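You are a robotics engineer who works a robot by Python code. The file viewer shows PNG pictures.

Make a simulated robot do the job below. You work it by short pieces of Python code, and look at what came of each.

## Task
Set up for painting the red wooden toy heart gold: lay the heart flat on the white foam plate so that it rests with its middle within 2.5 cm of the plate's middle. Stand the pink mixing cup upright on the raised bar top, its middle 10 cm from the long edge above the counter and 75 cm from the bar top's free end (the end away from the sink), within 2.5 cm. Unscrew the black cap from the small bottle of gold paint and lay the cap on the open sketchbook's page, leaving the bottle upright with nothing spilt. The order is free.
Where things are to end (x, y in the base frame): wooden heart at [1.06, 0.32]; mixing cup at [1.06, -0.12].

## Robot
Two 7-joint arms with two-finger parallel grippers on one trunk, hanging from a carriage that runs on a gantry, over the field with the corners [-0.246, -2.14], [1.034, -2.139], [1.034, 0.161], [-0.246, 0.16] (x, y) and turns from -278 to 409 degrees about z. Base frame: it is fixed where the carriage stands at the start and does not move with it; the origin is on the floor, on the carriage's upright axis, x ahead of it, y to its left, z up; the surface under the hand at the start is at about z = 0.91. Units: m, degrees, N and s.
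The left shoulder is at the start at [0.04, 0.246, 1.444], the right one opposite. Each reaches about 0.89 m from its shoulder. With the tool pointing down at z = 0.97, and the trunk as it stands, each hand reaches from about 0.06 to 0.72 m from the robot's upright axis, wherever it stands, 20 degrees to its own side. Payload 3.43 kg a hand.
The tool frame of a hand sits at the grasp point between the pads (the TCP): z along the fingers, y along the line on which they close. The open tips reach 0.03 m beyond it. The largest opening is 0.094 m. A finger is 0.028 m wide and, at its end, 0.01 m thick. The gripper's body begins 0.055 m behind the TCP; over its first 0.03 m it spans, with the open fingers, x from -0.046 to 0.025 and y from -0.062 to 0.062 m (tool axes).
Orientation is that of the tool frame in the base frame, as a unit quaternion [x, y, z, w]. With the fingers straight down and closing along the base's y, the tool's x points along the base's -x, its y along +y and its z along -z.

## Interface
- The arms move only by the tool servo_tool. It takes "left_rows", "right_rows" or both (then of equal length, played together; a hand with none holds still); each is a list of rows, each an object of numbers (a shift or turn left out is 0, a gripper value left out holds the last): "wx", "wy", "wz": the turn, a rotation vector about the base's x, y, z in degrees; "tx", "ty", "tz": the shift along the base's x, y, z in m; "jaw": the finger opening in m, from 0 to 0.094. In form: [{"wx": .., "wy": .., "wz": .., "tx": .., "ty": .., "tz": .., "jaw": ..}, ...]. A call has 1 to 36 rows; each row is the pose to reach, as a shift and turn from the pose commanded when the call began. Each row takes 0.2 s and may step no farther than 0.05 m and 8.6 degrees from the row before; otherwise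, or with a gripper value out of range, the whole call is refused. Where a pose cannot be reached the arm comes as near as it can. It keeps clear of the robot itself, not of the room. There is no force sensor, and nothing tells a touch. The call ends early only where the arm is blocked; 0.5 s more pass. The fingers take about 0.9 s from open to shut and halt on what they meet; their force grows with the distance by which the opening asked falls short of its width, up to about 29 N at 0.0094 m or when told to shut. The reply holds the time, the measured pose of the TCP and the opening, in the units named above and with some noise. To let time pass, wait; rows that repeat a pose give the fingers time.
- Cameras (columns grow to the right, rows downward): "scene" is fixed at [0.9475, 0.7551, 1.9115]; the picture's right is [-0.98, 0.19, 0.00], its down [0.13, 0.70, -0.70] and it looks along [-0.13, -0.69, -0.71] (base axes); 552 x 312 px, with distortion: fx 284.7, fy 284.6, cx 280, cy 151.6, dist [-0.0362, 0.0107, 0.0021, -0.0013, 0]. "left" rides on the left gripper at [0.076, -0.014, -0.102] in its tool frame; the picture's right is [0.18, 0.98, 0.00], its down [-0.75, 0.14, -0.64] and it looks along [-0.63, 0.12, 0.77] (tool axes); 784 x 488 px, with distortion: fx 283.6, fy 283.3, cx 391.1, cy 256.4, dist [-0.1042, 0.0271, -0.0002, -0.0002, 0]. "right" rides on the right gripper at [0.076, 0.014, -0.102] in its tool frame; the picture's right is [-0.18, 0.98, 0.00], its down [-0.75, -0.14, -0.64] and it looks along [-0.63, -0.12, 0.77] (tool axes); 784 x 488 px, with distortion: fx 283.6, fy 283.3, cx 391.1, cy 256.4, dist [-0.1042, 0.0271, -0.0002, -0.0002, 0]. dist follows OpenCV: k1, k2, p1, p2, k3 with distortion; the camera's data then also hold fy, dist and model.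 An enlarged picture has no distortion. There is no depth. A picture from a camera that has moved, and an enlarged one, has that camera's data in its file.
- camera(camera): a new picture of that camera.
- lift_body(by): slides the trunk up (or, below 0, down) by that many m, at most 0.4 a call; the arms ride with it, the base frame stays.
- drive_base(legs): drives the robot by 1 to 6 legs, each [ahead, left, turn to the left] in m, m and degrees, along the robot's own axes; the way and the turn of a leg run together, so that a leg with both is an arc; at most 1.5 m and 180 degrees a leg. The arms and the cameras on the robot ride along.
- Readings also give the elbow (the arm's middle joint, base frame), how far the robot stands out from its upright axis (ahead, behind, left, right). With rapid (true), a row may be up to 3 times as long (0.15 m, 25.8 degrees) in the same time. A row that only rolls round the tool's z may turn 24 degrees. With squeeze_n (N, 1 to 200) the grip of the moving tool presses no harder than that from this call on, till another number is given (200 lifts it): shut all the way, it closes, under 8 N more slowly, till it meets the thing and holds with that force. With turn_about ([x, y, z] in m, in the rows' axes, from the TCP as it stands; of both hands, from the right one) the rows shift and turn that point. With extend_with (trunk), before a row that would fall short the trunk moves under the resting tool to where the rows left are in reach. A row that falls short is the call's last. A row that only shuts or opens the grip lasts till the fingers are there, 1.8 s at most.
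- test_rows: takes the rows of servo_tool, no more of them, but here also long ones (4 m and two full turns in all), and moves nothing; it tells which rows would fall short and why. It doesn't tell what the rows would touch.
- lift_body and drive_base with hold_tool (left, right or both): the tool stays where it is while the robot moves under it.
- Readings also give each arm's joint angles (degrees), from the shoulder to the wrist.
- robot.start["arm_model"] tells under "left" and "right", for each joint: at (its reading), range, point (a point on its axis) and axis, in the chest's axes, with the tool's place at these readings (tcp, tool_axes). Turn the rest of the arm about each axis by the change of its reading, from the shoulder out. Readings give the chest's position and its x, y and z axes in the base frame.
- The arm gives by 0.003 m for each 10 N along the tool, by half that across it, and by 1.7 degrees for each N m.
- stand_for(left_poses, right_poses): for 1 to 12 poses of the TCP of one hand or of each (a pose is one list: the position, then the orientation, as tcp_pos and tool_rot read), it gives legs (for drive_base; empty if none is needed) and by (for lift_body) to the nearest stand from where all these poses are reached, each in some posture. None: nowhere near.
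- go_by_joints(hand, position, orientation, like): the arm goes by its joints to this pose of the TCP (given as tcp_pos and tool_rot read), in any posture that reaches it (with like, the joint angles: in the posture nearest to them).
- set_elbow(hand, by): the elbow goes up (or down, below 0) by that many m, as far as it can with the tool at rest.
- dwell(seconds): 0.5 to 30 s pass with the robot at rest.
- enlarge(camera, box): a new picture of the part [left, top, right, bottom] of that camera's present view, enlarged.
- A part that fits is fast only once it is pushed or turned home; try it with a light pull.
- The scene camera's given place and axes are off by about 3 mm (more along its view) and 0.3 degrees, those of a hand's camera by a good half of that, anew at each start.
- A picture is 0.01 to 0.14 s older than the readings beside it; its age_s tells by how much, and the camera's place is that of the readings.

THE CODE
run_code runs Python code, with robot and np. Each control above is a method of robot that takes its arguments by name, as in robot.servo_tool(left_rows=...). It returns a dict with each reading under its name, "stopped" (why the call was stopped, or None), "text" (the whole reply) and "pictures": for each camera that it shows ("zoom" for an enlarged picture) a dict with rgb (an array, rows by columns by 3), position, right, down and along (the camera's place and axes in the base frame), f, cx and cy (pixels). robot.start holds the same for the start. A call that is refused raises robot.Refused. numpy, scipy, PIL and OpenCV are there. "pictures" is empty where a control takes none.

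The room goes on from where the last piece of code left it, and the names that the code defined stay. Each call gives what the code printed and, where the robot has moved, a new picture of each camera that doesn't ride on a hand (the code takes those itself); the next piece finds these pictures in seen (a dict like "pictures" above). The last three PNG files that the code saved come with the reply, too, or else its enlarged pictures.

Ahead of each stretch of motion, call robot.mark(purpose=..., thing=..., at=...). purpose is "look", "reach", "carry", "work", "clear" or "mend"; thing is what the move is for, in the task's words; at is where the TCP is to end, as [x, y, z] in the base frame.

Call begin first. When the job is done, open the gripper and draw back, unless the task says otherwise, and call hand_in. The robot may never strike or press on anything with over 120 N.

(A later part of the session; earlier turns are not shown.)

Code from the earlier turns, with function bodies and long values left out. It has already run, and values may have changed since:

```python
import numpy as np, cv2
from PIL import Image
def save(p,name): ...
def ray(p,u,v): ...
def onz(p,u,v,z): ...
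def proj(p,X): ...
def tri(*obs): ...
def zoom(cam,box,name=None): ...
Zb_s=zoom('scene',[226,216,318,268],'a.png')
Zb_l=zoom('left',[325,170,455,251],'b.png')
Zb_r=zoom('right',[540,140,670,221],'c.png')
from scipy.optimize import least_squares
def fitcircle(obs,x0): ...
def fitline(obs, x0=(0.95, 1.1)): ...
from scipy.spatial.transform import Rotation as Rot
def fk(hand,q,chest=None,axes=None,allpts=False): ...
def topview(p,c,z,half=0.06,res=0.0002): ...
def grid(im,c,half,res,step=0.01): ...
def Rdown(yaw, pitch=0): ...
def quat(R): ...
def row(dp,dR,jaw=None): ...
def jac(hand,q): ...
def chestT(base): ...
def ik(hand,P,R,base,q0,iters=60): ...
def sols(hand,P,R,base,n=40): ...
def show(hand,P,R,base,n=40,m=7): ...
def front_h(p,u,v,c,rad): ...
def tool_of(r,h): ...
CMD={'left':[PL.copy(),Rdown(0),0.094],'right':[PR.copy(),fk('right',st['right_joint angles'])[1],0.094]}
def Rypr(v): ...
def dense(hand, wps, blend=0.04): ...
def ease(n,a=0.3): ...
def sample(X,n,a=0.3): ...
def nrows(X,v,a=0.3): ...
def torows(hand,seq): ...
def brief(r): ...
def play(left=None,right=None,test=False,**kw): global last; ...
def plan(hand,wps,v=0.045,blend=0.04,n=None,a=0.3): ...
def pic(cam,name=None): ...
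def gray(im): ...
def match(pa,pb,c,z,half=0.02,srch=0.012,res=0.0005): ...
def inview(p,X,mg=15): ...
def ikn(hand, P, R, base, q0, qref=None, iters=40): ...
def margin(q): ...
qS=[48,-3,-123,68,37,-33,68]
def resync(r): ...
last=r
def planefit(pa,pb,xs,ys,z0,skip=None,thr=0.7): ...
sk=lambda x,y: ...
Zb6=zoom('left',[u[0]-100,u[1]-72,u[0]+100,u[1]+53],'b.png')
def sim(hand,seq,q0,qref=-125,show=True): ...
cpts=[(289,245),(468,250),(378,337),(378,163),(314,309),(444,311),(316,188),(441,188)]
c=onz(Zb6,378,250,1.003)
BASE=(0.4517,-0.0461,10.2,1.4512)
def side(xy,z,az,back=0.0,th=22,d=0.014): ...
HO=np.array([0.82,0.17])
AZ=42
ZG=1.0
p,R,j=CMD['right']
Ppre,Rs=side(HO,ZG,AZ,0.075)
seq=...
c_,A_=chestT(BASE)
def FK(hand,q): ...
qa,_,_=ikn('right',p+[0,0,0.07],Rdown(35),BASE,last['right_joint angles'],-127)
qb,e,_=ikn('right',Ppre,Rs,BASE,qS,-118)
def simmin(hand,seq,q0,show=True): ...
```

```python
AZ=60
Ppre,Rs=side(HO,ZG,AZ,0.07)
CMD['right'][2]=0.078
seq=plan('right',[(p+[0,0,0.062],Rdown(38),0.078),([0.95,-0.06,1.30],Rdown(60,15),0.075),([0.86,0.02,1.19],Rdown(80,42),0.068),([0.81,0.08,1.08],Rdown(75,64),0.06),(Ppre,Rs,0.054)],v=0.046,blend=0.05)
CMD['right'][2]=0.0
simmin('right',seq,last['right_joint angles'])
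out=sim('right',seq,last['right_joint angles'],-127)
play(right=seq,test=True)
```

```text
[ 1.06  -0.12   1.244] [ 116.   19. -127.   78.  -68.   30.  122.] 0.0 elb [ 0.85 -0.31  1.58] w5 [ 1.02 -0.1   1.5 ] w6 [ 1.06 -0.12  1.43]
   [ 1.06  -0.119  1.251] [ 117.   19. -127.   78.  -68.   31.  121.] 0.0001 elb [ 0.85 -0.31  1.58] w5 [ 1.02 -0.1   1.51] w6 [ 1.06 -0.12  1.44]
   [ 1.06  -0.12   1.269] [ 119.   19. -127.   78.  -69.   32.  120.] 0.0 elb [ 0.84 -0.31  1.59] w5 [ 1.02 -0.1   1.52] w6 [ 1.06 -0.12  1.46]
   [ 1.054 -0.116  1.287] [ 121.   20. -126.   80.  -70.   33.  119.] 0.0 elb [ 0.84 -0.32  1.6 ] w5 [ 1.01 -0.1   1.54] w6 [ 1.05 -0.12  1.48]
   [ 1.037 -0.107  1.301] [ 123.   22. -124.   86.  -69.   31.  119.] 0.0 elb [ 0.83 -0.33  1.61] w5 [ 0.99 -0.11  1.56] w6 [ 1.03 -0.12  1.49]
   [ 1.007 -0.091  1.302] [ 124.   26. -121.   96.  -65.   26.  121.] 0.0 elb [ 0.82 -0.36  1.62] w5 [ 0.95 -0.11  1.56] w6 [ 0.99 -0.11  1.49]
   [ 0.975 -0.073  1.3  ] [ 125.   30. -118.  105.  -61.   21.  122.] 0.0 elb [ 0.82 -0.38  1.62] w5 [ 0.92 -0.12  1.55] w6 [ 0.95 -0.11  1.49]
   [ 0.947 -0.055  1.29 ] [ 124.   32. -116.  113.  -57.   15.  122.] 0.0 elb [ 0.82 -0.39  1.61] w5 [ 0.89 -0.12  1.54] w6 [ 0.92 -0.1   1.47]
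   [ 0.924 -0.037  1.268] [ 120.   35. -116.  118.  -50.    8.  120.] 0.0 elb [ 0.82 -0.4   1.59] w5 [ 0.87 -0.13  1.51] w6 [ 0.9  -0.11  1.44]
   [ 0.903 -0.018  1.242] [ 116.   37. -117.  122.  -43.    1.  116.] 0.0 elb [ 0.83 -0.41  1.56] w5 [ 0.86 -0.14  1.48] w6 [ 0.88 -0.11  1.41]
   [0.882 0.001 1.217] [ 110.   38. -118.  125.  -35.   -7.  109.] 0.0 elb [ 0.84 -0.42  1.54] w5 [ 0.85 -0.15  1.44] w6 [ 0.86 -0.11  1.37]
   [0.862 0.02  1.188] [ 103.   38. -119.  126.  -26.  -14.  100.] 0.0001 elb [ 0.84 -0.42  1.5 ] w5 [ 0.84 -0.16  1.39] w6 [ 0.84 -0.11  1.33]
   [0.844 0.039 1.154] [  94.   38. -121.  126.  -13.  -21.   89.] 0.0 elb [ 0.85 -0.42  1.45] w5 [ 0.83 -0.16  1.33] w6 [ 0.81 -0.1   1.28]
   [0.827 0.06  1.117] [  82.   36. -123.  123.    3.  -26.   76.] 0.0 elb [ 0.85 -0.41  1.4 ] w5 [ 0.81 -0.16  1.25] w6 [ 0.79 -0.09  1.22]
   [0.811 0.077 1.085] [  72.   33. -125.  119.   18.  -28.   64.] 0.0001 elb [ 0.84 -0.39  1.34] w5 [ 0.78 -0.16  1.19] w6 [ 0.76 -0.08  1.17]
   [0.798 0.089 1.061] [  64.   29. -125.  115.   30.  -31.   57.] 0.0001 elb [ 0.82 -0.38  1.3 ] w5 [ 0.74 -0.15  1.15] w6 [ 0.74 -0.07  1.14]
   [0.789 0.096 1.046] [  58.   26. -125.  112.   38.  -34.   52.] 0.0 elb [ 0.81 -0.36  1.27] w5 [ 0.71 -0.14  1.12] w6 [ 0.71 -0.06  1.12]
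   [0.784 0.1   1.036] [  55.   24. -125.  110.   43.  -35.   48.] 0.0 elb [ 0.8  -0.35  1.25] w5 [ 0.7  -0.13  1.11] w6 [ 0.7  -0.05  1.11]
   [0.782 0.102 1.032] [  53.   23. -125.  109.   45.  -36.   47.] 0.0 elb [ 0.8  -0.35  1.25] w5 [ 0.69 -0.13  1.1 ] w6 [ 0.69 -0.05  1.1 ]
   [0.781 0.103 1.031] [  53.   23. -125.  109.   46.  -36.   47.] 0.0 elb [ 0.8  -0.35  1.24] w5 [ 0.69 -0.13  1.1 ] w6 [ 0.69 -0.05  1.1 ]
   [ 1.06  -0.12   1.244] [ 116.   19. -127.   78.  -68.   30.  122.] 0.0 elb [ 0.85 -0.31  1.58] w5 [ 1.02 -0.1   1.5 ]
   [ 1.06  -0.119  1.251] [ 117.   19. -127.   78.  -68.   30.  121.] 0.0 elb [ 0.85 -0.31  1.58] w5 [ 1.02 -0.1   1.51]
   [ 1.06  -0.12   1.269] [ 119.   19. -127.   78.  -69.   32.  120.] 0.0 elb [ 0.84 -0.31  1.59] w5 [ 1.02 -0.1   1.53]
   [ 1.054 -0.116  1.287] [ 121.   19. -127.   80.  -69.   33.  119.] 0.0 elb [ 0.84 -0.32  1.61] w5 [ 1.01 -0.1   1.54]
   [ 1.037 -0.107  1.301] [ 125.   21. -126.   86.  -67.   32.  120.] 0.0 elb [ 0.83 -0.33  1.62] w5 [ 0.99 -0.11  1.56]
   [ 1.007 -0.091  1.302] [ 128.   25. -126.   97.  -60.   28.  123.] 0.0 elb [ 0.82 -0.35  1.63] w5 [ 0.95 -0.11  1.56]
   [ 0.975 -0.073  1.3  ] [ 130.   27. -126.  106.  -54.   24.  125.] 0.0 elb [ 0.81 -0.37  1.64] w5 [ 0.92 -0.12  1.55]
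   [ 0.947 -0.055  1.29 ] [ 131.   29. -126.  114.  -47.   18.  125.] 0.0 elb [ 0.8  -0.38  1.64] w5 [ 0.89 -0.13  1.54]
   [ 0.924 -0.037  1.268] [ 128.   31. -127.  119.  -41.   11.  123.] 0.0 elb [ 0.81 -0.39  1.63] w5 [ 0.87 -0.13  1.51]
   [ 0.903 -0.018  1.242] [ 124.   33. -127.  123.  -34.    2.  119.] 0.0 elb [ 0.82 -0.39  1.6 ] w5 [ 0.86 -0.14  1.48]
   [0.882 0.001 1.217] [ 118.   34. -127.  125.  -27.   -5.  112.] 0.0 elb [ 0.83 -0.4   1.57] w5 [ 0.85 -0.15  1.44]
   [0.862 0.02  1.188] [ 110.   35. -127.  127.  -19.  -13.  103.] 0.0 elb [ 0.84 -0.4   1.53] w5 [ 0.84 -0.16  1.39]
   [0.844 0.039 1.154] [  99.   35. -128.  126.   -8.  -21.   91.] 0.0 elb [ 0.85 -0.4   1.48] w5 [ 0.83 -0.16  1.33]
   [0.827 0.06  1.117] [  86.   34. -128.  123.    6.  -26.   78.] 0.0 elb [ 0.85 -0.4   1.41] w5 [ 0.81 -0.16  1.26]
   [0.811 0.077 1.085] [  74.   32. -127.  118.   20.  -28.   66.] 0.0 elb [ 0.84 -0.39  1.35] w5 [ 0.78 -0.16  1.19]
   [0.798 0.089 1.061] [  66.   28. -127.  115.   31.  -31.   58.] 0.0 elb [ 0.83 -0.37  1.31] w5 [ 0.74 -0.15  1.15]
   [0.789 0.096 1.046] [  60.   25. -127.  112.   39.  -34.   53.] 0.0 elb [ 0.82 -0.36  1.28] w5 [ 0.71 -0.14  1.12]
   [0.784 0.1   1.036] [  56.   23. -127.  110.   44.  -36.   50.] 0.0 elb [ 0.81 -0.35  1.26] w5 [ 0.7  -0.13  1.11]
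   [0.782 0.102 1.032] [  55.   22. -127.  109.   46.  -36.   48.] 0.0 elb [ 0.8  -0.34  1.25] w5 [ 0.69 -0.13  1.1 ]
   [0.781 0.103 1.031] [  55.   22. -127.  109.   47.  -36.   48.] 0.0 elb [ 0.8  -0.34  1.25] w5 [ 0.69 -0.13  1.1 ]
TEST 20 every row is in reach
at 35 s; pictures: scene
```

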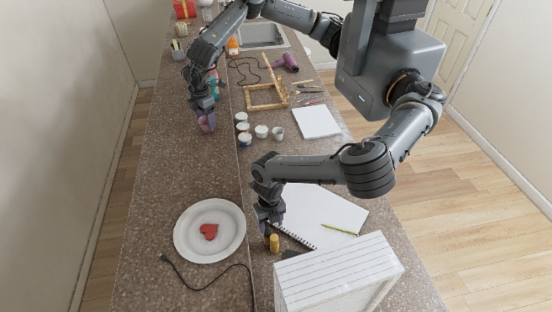

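```python
p,R,j=CMD['right']
robot.mark(purpose='clear',thing='pink mixing cup',at=[1.06,-0.12,1.305])
r=play(right=[(p,R,0.078)],squeeze_n=200)
robot.mark(purpose='reach',thing='gold paint bottle',at=[float(x) for x in Ppre])
r=play(right=seq)
R10=pic('right','a.png')
Zc10=zoom('scene',[170,90,262,142],'b.png')
L10=pic('left','c.png')
```

```text
t 35.7 stopped None base [0.4502, -0.0484, 10.3] chest [0.4521, -0.0444, 1.4509]
left [0.8838 0.2535 1.0667] err [ 0.0018 -0.0011  0.0017] [-0.1  0.2  0.2] open 0.0559 q [99.7, 33.9, -126.7, 99.5, -58.0, 3.3, -111.1] elbow [0.7059, 0.4202, 1.4845]
right [ 1.0593 -0.1193  1.2429] err [-0.0012  0.0002  0.0007] [-0.   0.1  0.4] open 0.0783 q [116.3, 19.2, -127.3, 78.2, -67.5, 29.8, 121.6] elbow [0.8477, -0.313, 1.5809]
t 39.9 stopped None base [0.4502, -0.0484, 10.3] chest [0.452, -0.0444, 1.451]
left [0.8837 0.2535 1.0669] err [ 0.0017 -0.0011  0.0019] [-0.1  0.2  0.2] open 0.0559 q [99.7, 33.9, -126.7, 99.5, -58.0, 3.3, -111.1] elbow [0.7059, 0.4202, 1.4845]
right [0.7799 0.102  1.0315] err [-0.0012 -0.0006  0.    ] [ 0.  -0.1  0.2] open 0.0542 q [53.3, 23.5, -125.2, 109.4, 45.8, -35.6, 46.5] elbow [0.7975, -0.3477, 1.2444]
at 40 s; pictures: scene, a.png, b.png, c.png
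```

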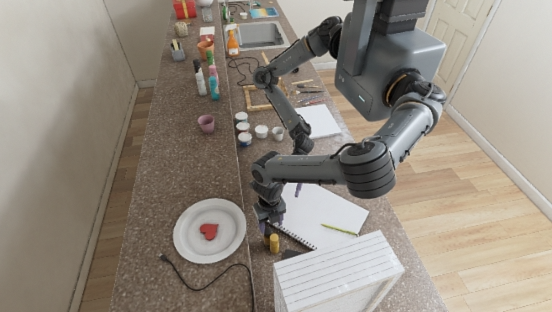

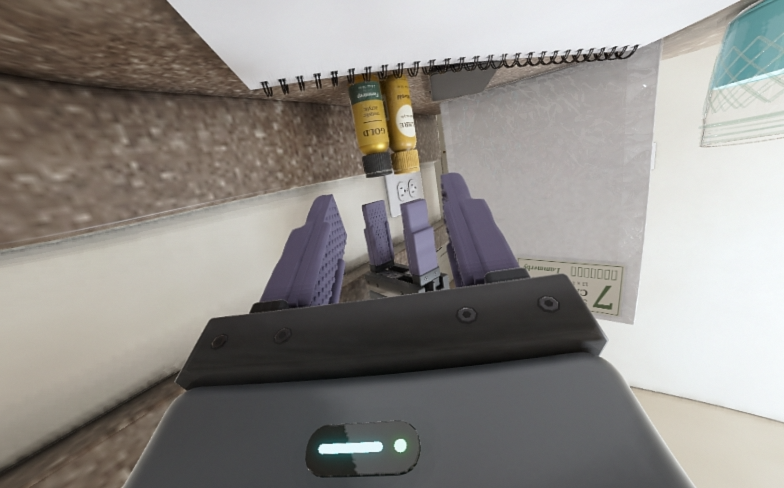

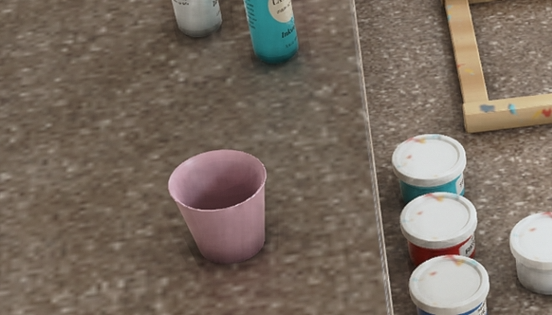

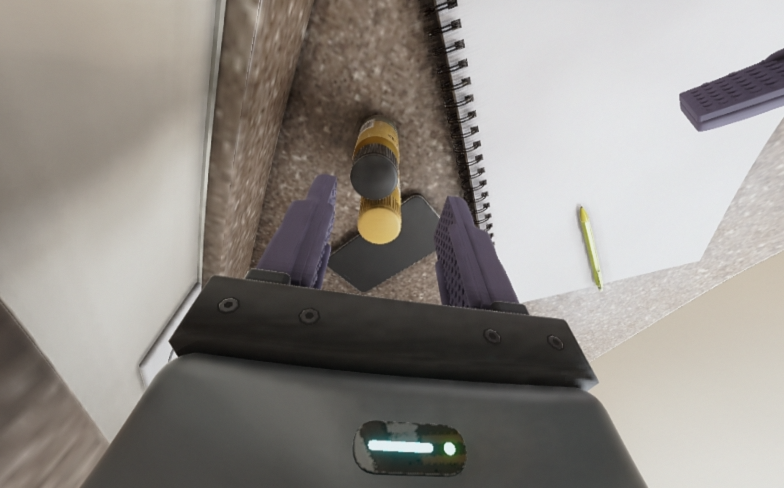

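```python
print('cup',fitcircle([(Zc10,[(168,187),(267,172),(225,150),(205,210)])],[1.06,-.12,1.2328,.03]),onz(Zc10,218,180,1.2328))
rr=robot.enlarge(camera='right',box=[310,130,460,240]); Zr10=rr['pictures']['zoom']
Pl,Rl=tool_of(last,'left')
im=np.asarray(Zr10['rgb']).astype(np.uint8).copy()
def dot(im,p,X,col=(255,0,0)):
    u=proj(p,X); cv2.circle(im,tuple(np.round(u).astype(int)),2,col,-1); return u.round(1)
for sg in (-1,1):
    for x in (-.014,.014):
        for y in (.028,.038): print(sg,x,y,dot(im,Zr10,Pl+Rl@[x,sg*y,.03]))
def circ(im,p,c,z,rad,col):
    pts=np.array([proj(p,[c[0]+rad*np.cos(a),c[1]+rad*np.sin(a),z]) for a in np.linspace(0,2*np.pi,60)]); cv2.polylines(im,[np.round(pts*8).astype(np.int32)],True,col,1,cv2.LINE_AA,3)
circ(im,Zr10,[.8937,.2575],1.003,.015,(0,255,0)); circ(im,Zr10,[.8937,.2575],.984,.015,(0,255,0))
Image.fromarray(cv2.resize(im,None,fx=1.6,fy=1.6,interpolation=cv2.INTER_CUBIC)).save('a.png')
Zr10b=zoom('right',[300,60,470,190],'b.png')
```

```text
cup (array([0.9475, 0.7552, 1.9116, 0.    ]), np.float64(0.0)) [ 1.06269444 -0.11951026  1.2328    ]
-1 -0.014 0.028 [395.  320.5]
-1 -0.014 0.038 [372.4 321.2]
-1 0.014 0.028 [313.6 342.6]
-1 0.014 0.038 [291.8 342.7]
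1 -0.014 0.028 [542.8 316.2]
1 -0.014 0.038 [573.8 315.3]
1 0.014 0.028 [457.7 341.4]
1 0.014 0.038 [488.3 341.2]
at 40 s; pictures: a.png, b.png
```

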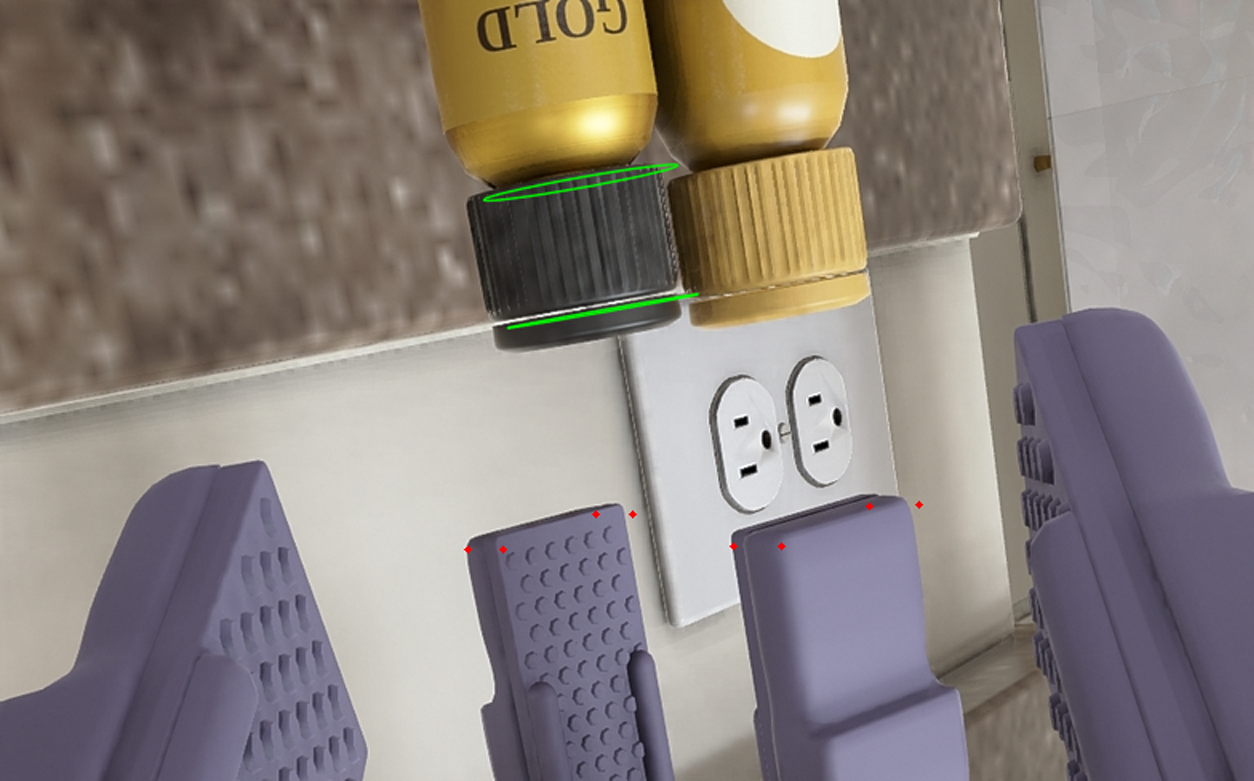

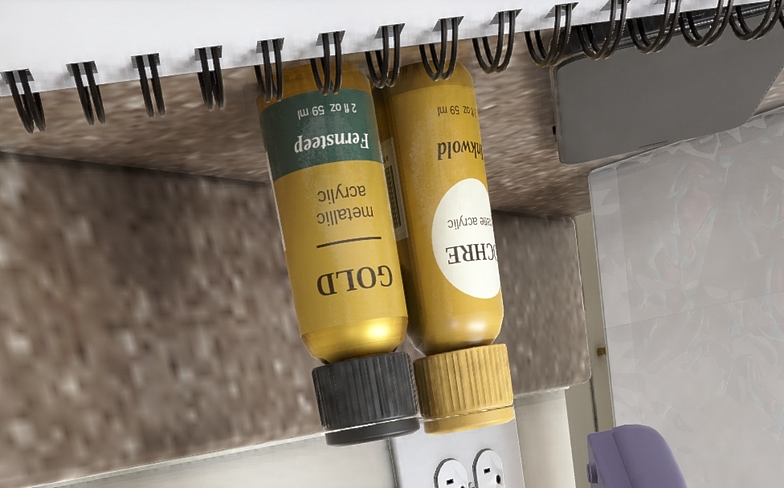

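```python
CMD['left'][2]=0.0559
seq=plan('left',[([0.8924,0.2572,1.047],Rdown(-255),0.05),([0.8926,0.2573,1.0162],Rdown(-255),0.05)],v=0.014,blend=0.008)
robot.mark(purpose='reach',thing='black cap of the gold paint bottle',at=[0.8943,0.2562,1.018])
r=play(left=seq)
Zr11=zoom('right',[310,115,460,208],'a.png')
Zl11=zoom('left',[300,140,480,270],'b.png')
Zs11=zoom('scene',[220,160,320,262],'c.png')
```

```text
t 41.4 stopped None base [0.4502, -0.0484, 10.3] chest [0.4521, -0.0444, 1.451]
left [0.8954 0.2569 1.0168] err [ 0.0028 -0.0004  0.0006] [-0.2 -0.1  0.1] open 0.0503 q [93.6, 31.2, -127.9, 92.5, -53.7, 1.6, -114.2] elbow [0.7209, 0.4111, 1.4539]
right [0.7802 0.1023 1.0315] err [-0.0009 -0.0003  0.    ] [ 0.  -0.1  0.2] open 0.0542 q [53.3, 23.5, -125.1, 109.4, 45.8, -35.5, 46.6] elbow [0.7975, -0.3477, 1.2444]
at 41 s; pictures: scene, a.png, b.png, c.png
```

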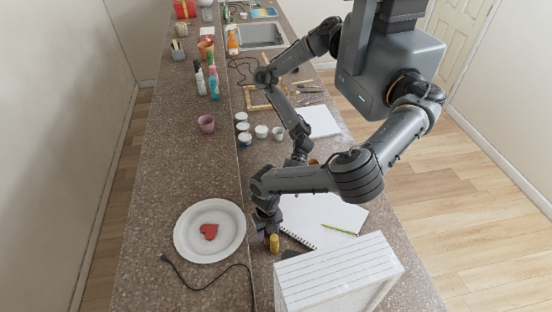

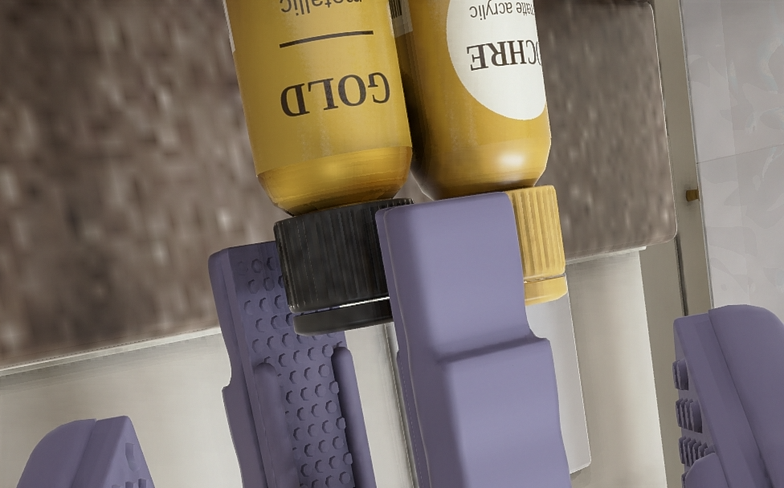

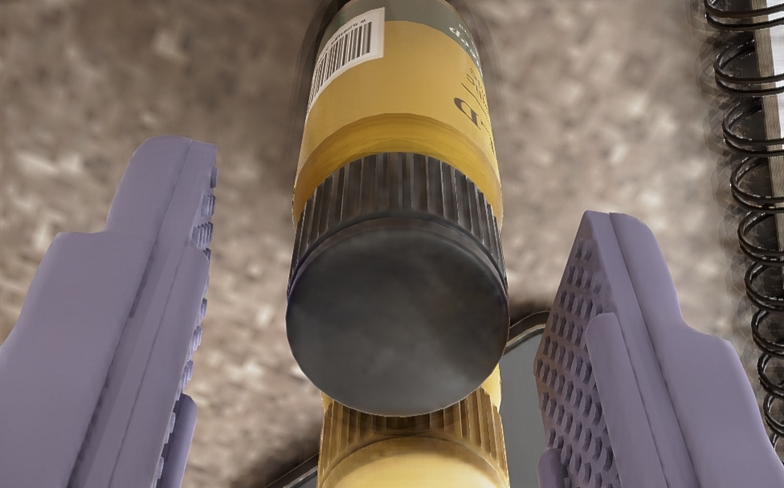

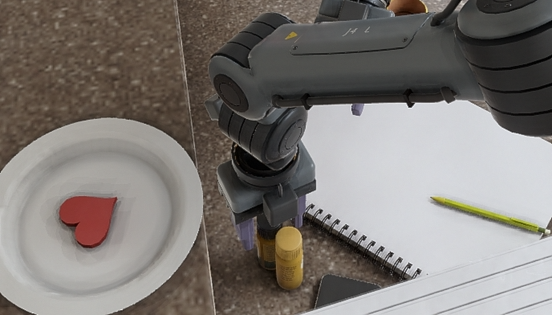

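```python
Pl,Rl=tool_of(last,'left')
def intool(X): return (Rl.T@(np.array(X)-Pl)).round(4)
cp2=[(286,315),(509,318),(397,417),(318,386),(476,388)]
for z in (1.004,1.006,1.008):
    X=np.array([onz(Zl11,u,v,z) for u,v in cp2]); s=least_squares(lambda q:np.hypot(X[:,0]-q[0],X[:,1]-q[1])-q[2],[.89,.25,.015]); print(z,s.x.round(4),intool([*s.x[:2],z]))
zt=Pl[2]-.03
for u,v in [(216,143),(586,210),(534,370)]: print('tip corner',intool(onz(Zl11,u,v,zt)))
# cap lower edge front point, on the level of the finger tips
for z in (.9845,.9865): 
    X=np.array([onz(Zl11,u,v,z) for u,v in [(400,152),(350,161),(450,166),(318,185),(483,195)]]); s=least_squares(lambda q:np.hypot(X[:,0]-q[0],X[:,1]-q[1])-.015,[.89,.25]); print('low',z,intool([*s.x,z]))
im=np.asarray(Zr11['rgb']).astype(np.uint8).copy()
for sg in (-1,1):
    for x in (-.014,.014):
        for y in (.025,.035): dot(im,Zr11,Pl+Rl@[x,sg*y,.03])
circ(im,Zr11,Pl,1.008,.015,(0,255,0)); circ(im,Zr11,Pl,.985,.015,(0,255,0))
Image.fromarray(cv2.resize(im,None,fx=1.6,fy=1.6,interpolation=cv2.INTER_CUBIC)).save('a.png')
```

```text
1.004 [0.8936 0.2586 0.0151] [-0.0022  0.0012  0.0128]
1.006 [0.8942 0.2574 0.0148] [-0.0009  0.001   0.0108]
1.008 [0.8948 0.2562 0.0145] [0.0004 0.0008 0.0088]
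tip corner [ 0.0117 -0.0266  0.0301]
tip corner [0.0114 0.026  0.03  ]
tip corner [-0.0172  0.0263  0.0299]
low 0.9845 [-0.0008  0.0008  0.0323]
low 0.9865 [0.0001 0.0006 0.0303]
at 41 s; pictures: a.png
```

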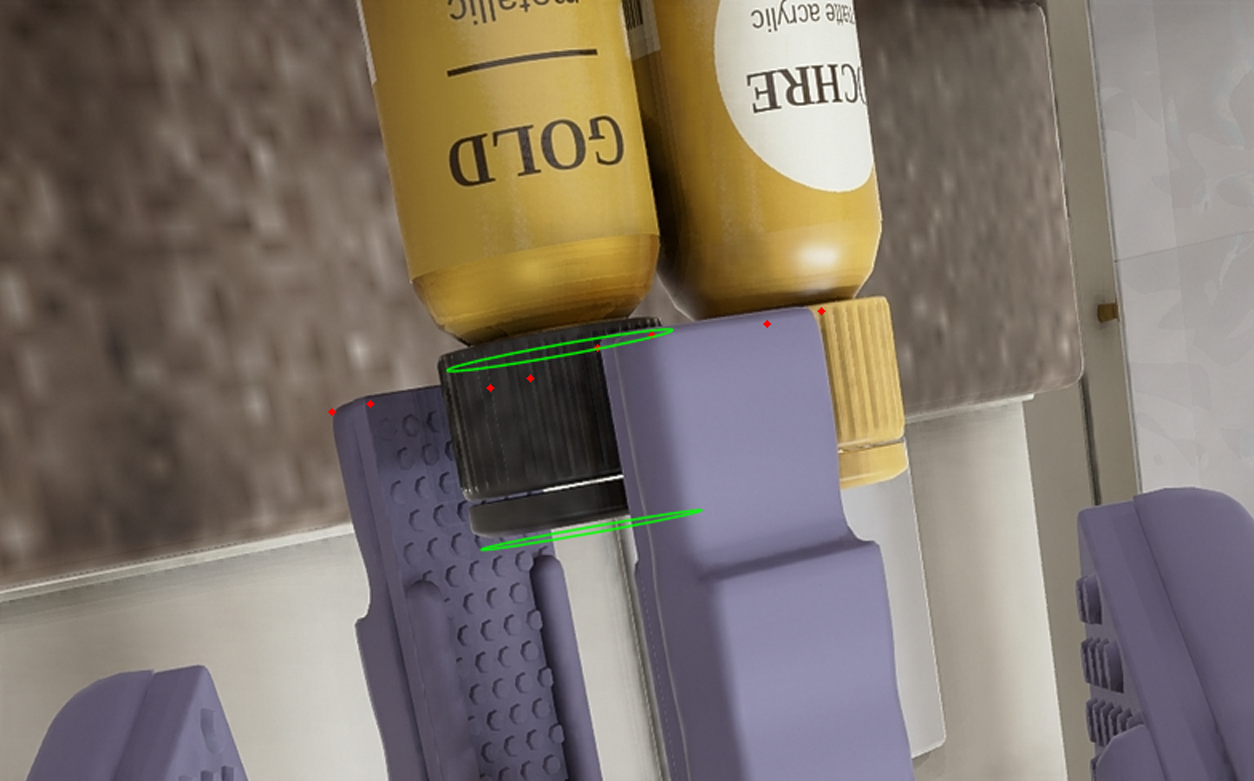

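```python
p,R,j=CMD['left']
p2=p+np.array([-0.0005,-0.0019,0])
r=play(left=[(p2,R,0.044),(p2,R,0.036),(p2,R,0.0)],squeeze_n=200)
Zr12=zoom('right',[310,115,460,208],'a.png')
Zl12=zoom('left',[300,140,480,270],'b.png')
LZ0=r['left_tcp_pos'][2]
```

```text
t 42.5 stopped None base [0.4502, -0.0484, 10.3] chest [0.4521, -0.0444, 1.451]
left [0.8939 0.2542 1.0173] err [ 0.0018 -0.0012  0.0011] [-0.2 -0.1  0.1] open 0.0283 q [93.6, 31.0, -127.8, 92.7, -53.7, 1.4, -113.9] elbow [0.7198, 0.4087, 1.4518]
right [0.7802 0.1023 1.0315] err [-0.0009 -0.0003  0.    ] [ 0.  -0.1  0.2] open 0.0542 q [53.3, 23.5, -125.1, 109.4, 45.8, -35.5, 46.6] elbow [0.7975, -0.3477, 1.2444]
at 43 s; pictures: scene, a.png, b.png
```

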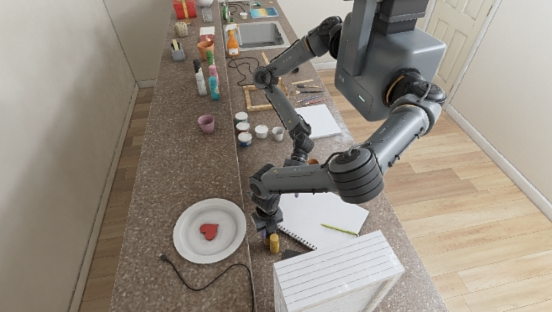

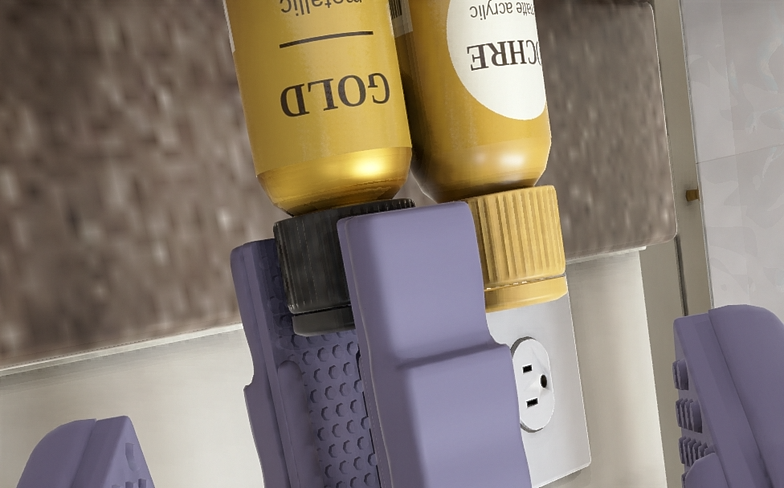

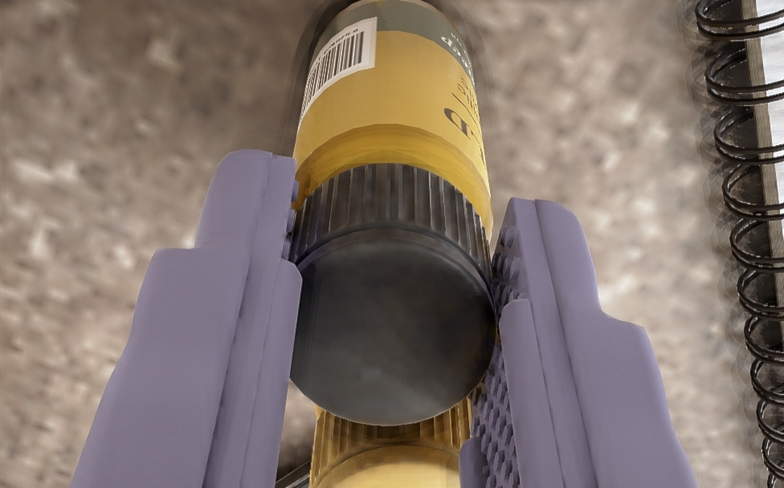

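```python
def rollz(R,a): return R@Rot.from_euler('z',a,degrees=True).as_matrix()
p,R,j=CMD['left']
errL=np.array([0.0017,-0.001,0.0013])
PHO=np.array([HO[0],HO[1],1.0668])-errL
seqL=plan('left',[(p+[0,-0.004,0.02],Rdown(-255),0),(p+[-0.003,-0.02,0.047],Rdown(-256),0),(PHO,Rdown(-285),0)],n=12,blend=0.02)
pr_,Rr_,jr_=CMD['right']
seqR=[(pr_,rollz(Rr_,-180*s),0.054) for s in ease(12,0.25)]
print(np.diff(np.r_[0,ease(12,0.25)])*180)
for s in seqL: print(s[0].round(4),end=' ')
robot.mark(purpose='carry',thing='gold paint bottle',at=[float(HO[0]),float(HO[1]),1.067])
r=play(left=seqL,right=seqR)
if r:
    R13=pic('right','a.png'); L13=pic('left','b.png'); Zs13=zoom('scene',[220,130,380,262],'c.png')
```

```text
[ 2.03223513 10.05599923 18.03176563 20.         20.         20.         20.         20.         20.         17.96776487  9.94400077  1.96823437]
[0.8921 0.255  1.0182] [0.8921 0.2529 1.0281] [0.8909 0.245  1.0464] [0.8856 0.2332 1.0612] [0.8754 0.2229 1.0636] [0.8644 0.2129 1.064 ] [0.8534 0.2029 1.0644] [0.8424 0.1929 1.0647] [0.8316 0.1831 1.0651] [0.8233 0.1755 1.0653] [0.8191 0.1717 1.0655] [0.8183 0.171  1.0655] t 45.5 stopped None base [0.4502, -0.0484, 10.3] chest [0.4526, -0.0436, 1.4515]
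left [0.8207 0.1711 1.0674] err [0.0024 0.0001 0.0019] [-0.1  0.2  0.1] open 0.0283 q [98.1, 28.8, -123.7, 113.0, -59.7, -4.4, -124.2] elbow [0.7279, 0.3952, 1.4787]
right [0.7825 0.1025 1.0324] err [ 0.0014 -0.0001  0.0009] [-0.2 -0.1 -0. ] open 0.0542 q [54.4, 22.7, -126.5, 108.9, 46.5, -36.2, -132.3] elbow [0.7991, -0.3415, 1.2487]
at 46 s; pictures: scene, a.png, b.png, c.png
```

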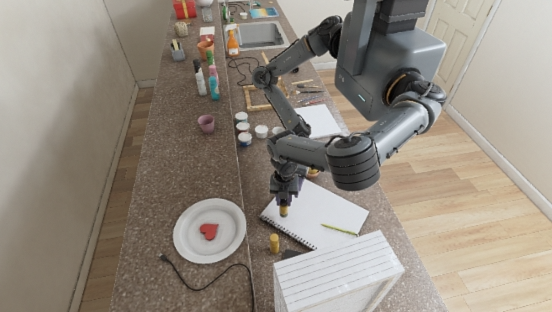

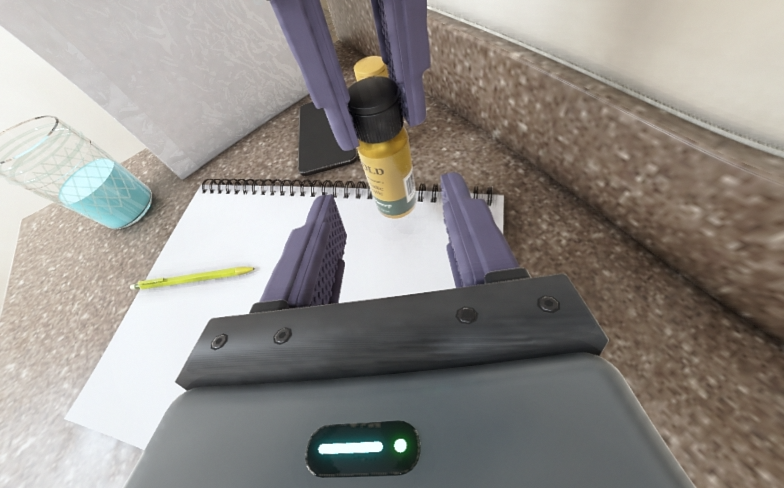

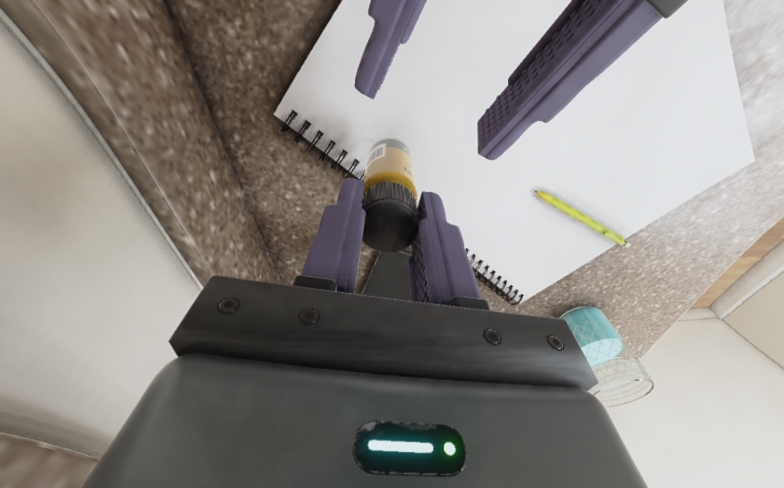

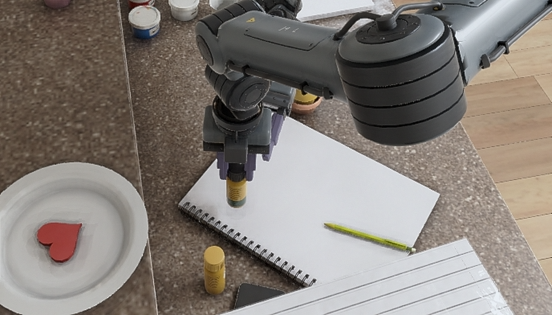

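```python
Pl,Rl=tool_of(last,'left'); Pr,Rr=tool_of(last,'right')
Zr13=zoom('right',[280,60,510,260])
im=np.asarray(Zr13['rgb']).astype(np.uint8).copy()
zb=Pl[2]-(LZ0-.9095)
circ(im,Zr13,Pl,zb+.0965,.015,(0,255,0)); circ(im,Zr13,Pl,zb+.002,.016,(0,255,0)); circ(im,Zr13,Pl,zb+.064,.0163,(0,255,0))
for sg in (-1,1):
    for x in (-.014,.014): dot(im,Zr13,Pr+Rr@[x,sg*.0271,.03]); dot(im,Zr13,Pl+Rl@[x,sg*.0142,.03],(0,0,255))
Image.fromarray(cv2.resize(im,None,fx=1.6,fy=1.6,interpolation=cv2.INTER_CUBIC)).save('a.png')
errR=Pr-CMD['right'][0]
Pg,Rg=side(Pl[:2],zb+0.041,AZ,0,d=0.013); Rg=rollz(Rg,-180); Pg=Pg-errR; print(zb,Pg,errR)
sA=plan('right',[(Pg,Rg,0.05)],v=0.02)
pl_,Rl_,_=CMD['left']
sL=[(pl_,Rl_,0)]*len(sA)+[(pl_,rollz(Rl_,-a),0) for a in np.arange(1,15)*21]
sR=sA+[(Pg,Rg,0.032)]*14
play(left=sL,right=sR,test=True)
```

```text
0.9595999999999998 [0.81323158 0.16071242 1.00453684] [ 0.00144172 -0.00005096  0.00093305]
TEST 20 left hand would fall short: row 15, 16, 17, 18, 19, 20 (row 15: joint 3, 7 at its end (1 is at the shoulder); short by 0.001 m and 113.0 degrees; another posture of the arm reaches the last pose; with extend_with the robot looks for a place from which the rows are in reach)
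at 46 s; pictures: scene, a.png
```

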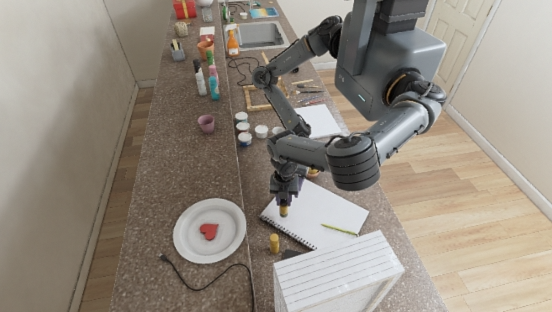

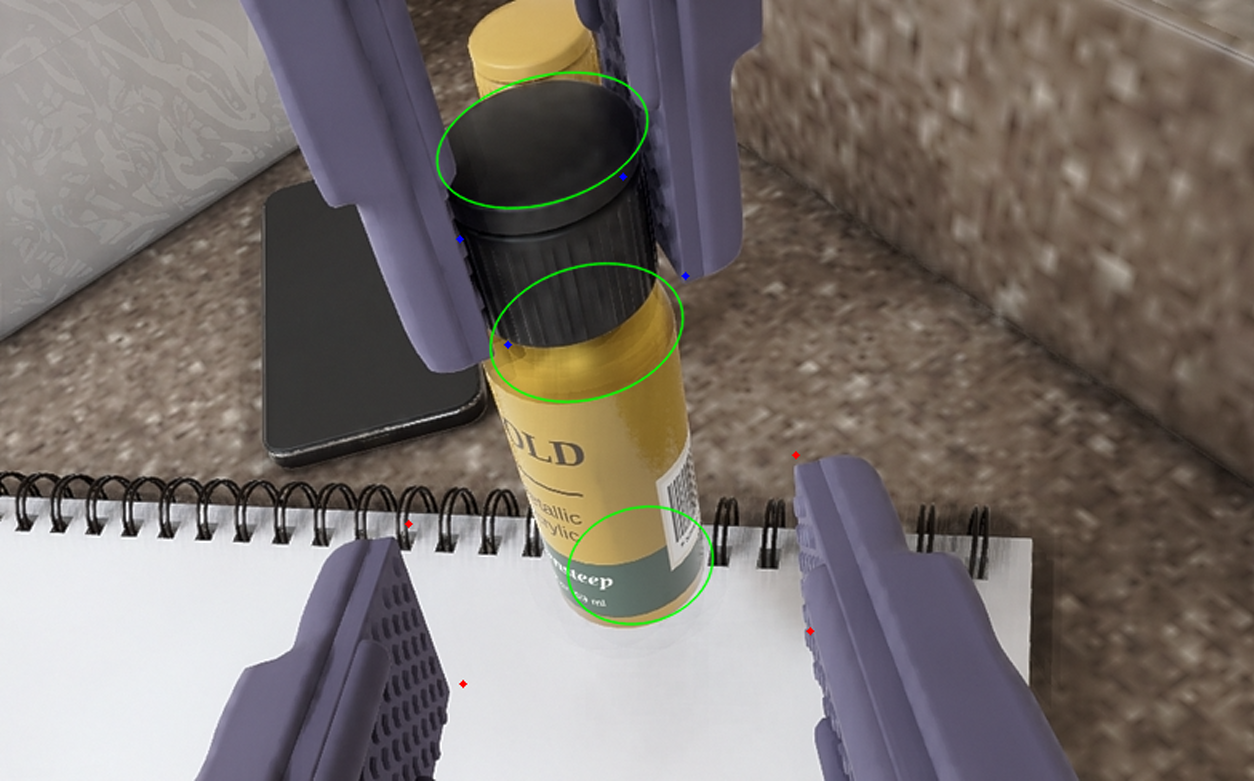

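```python
def torows(hand,seq):
    p0,R0_,j0=CMD[hand]; out=[]; prev=np.zeros(3)
    for p,R,j in seq:
        w=Rot.from_matrix(R@R0_.T).as_rotvec(degrees=True); n=np.linalg.norm(w)
        if n>1e-6:
            alt=w*(n-360)/n
            if np.linalg.norm(alt-prev)<np.linalg.norm(w-prev): w=alt
        prev=w; d=p-p0
        out.append(dict(tx=float(d[0]),ty=float(d[1]),tz=float(d[2]),wx=float(w[0]),wy=float(w[1]),wz=float(w[2]),jaw=float(min(0.094,max(0,round(j,4))))))
    return out
print([round(x['wz']) for x in torows('left',sL)])
play(left=sL,right=sR,test=True)
Ps,Rs2=side([0.897,0.22],.9095+.041,68,0,d=0.013); Rs2=rollz(Rs2,-180)
print(ikn('right',Ps,Rs2,BASE,last['right_joint angles'],-127))
```

```text
[0, 0, 0, 0, 0, 0, 21, 42, 63, 84, 105, 126, 147, 168, 189, 210, 231, 252, 273, 294]
TEST 20 every row is in reach
(array([  58.08649942,    3.14029796, -126.86058887,   67.62369454,   27.49587658,  -15.57046302, -101.94768807]), np.float64(2.235455400024058e-16), [array([ 0.5217389 , -0.20947929,  1.4512    ]), array([ 0.53466609, -0.28132557,  1.4512    ]), array([ 0.62044265, -0.27151276,  1.3975736 ]), array([ 0.80752511, -0.22566864,  1.255762  ]), array([ 0.81870088, -0.02849982,  1.05061162]), array([0.82643884, 0.0454452 , 1.02640485]), array([0.84557153, 0.09273943, 1.00585501])])
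at 46 s; pictures: scene
```

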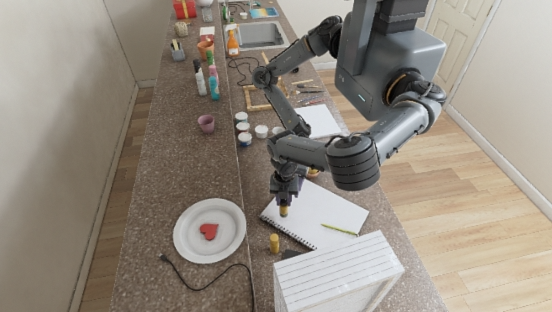

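```python
robot.mark(purpose='reach',thing='gold paint bottle',at=[float(x) for x in Pg])
r=play(right=sA)
R14=pic('right','a.png'); Zl14=zoom('left',[290,60,510,270],'b.png'); Zs14=zoom('scene',[240,150,332,230],'c.png')
Pl,Rl=tool_of(last,'left'); Pr,Rr=tool_of(last,'right')
print('bottle axis in right tool',(Rr.T@(np.array([Pl[0],Pl[1],zb+.041])-Pr)).round(4))
```

```text
t 47.1 stopped None base [0.4502, -0.0484, 10.3] chest [0.4526, -0.0436, 1.4515]
left [0.8209 0.1712 1.0674] err [0.0026 0.0002 0.0019] [-0.1  0.2  0.1] open 0.0283 q [98.1, 28.8, -123.7, 113.0, -59.7, -4.4, -124.2] elbow [0.7279, 0.3952, 1.4787]
right [0.8133 0.161  1.0047] err [0.0001 0.0003 0.0002] [-0.  -0.2  0. ] open 0.0502 q [52.9, 14.6, -121.3, 94.8, 37.3, -33.9, -123.1] elbow [0.7984, -0.2927, 1.2403]
bottle axis in right tool [0.0009 0.0015 0.0133]
at 47 s; pictures: scene, a.png, b.png, c.png
```

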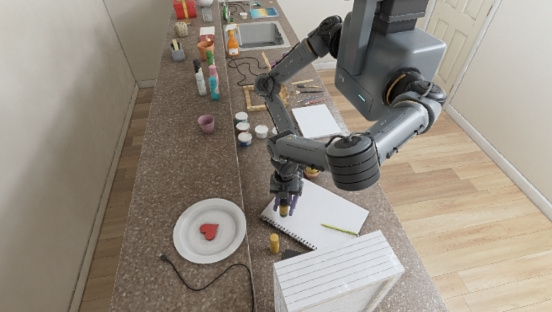

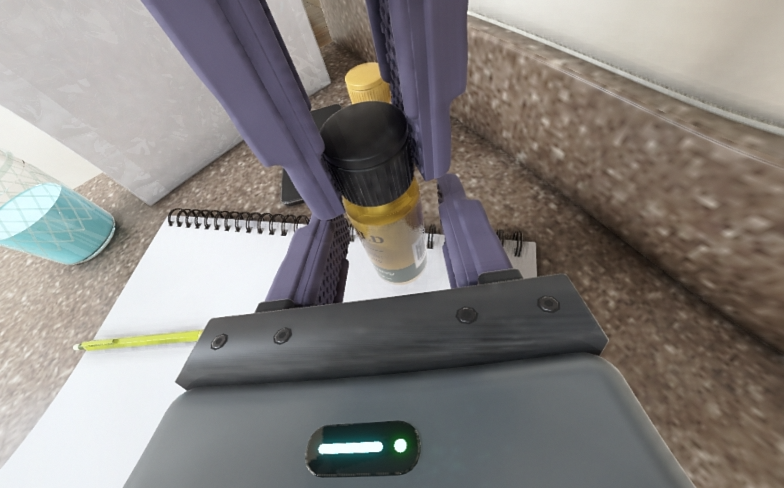

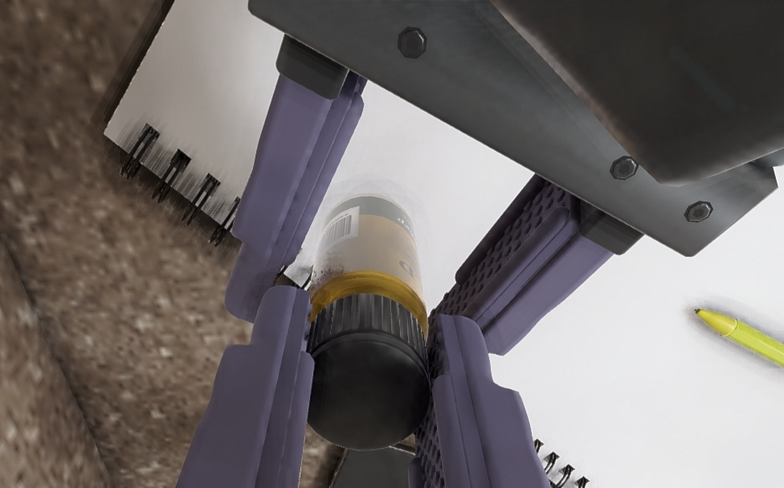

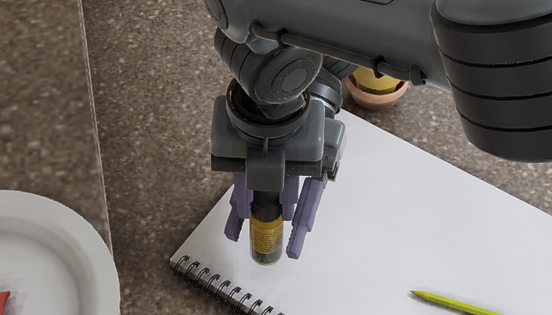

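```python
p,R,j=CMD['right']; p2=p+R[:,1]*0.0013
r=play(right=[(p2,R,0.044),(p2,R,0.037),(p2,R,0.0)],squeeze_n=200)
Zr15=zoom('right',[280,80,500,300],'a.png'); Zl15=zoom('left',[290,100,490,270],'b.png')
Pl,Rl=tool_of(last,'left'); Pr,Rr=tool_of(last,'right')
print('bottle axis in right tool',(Rr.T@(np.array([Pl[0],Pl[1],zb+.041])-Pr)).round(4))
G0=dict(Pl=Pl,Pr=Pr,Rr=Rr,zb=Pl[2]-(LZ0-.9095))
```

```text
t 48.2 stopped None base [0.4502, -0.0484, 10.3] chest [0.4526, -0.0436, 1.4515]
left [0.8212 0.1709 1.0675] err [ 0.0029 -0.0001  0.002 ] [-0.3  0.   0.5] open 0.0283 q [98.1, 28.9, -123.6, 113.0, -59.6, -4.4, -123.9] elbow [0.7241, 0.3974, 1.4816]
right [0.8136 0.1605 1.0047] err [-0.0008  0.0004  0.0002] [-0.1 -0.1 -0.3] open 0.0328 q [52.8, 14.7, -121.3, 94.8, 37.5, -34.2, -123.2] elbow [0.7979, -0.2928, 1.238]
bottle axis in right tool [0.001  0.0013 0.0134]
at 48 s; pictures: scene, a.png, b.png
```

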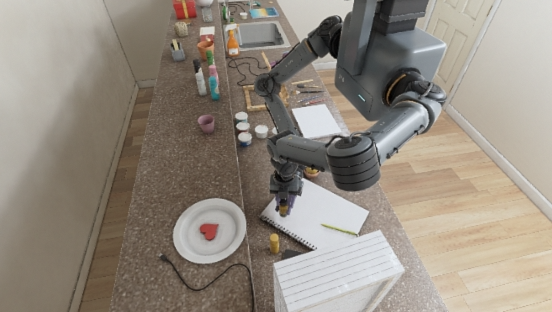

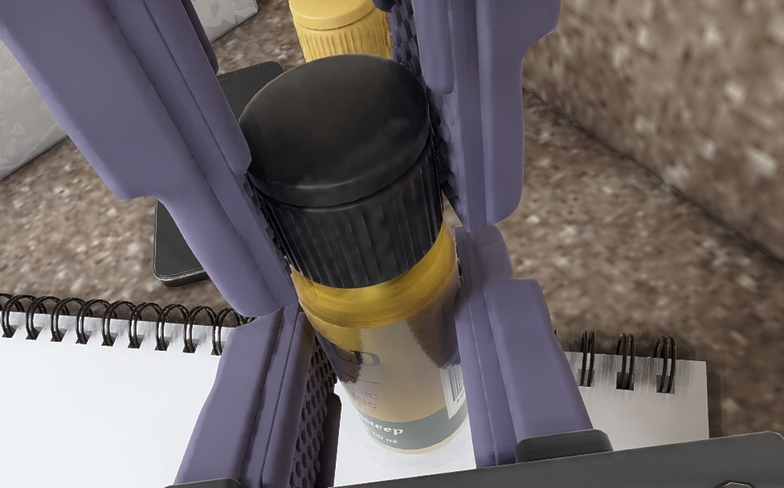

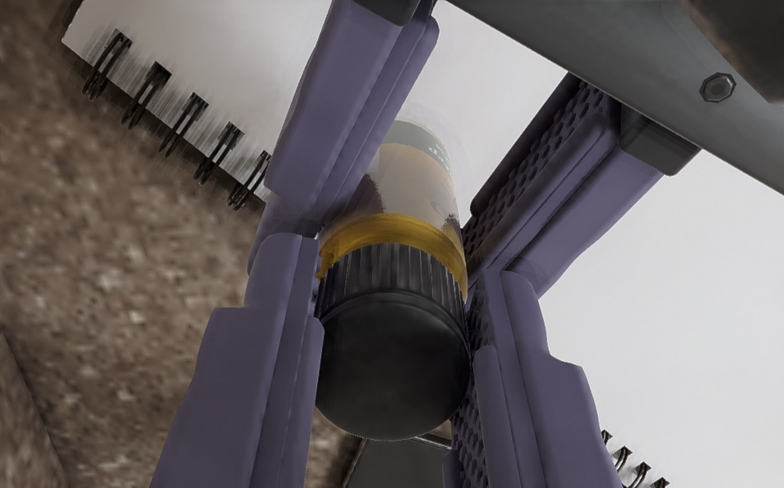

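```python
p,R,j=CMD['left']
ang=ease(22,0.25)*291; print(np.diff(np.r_[0,ang]).round(1))
seq=[(p,rollz(R,-a),0.0) for a in ang]
robot.mark(purpose='work',thing='black cap of the gold paint bottle',at=[0.821,0.171,1.069])
r=play(left=seq)
Zr16=zoom('right',[280,80,500,300],'a.png'); Zl16=zoom('left',[290,100,490,270],'b.png'); Zs16=zoom('scene',[240,150,332,230],'c.png')
```

```text
[ 0.7  3.5  7.7 12.2 15.9 17.5 17.6 17.6 17.6 17.6 17.6 17.6 17.6 17.6 17.6 17.6 17.5 15.8 12.1  7.6  3.4  0.6]
t 52.9 stopped None base [0.4502, -0.0484, 10.3] chest [0.4523, -0.044, 1.4509]
left [0.8205 0.1709 1.0676] err [ 0.0022 -0.0001  0.0021] [-0.1 -0.   0.3] open 0.0283 q [84.6, 34.2, -105.2, 111.4, -74.4, -10.8, 162.4] elbow [0.7084, 0.4211, 1.4146]
right [0.8147 0.1595 1.0047] err [ 0.0003 -0.0006  0.0002] [ 0.1 -0.1  0.1] open 0.0319 q [53.0, 14.9, -121.4, 94.9, 37.3, -33.8, -123.1] elbow [0.7967, -0.2953, 1.2334]
at 53 s; pictures: scene, a.png, b.png, c.png
```

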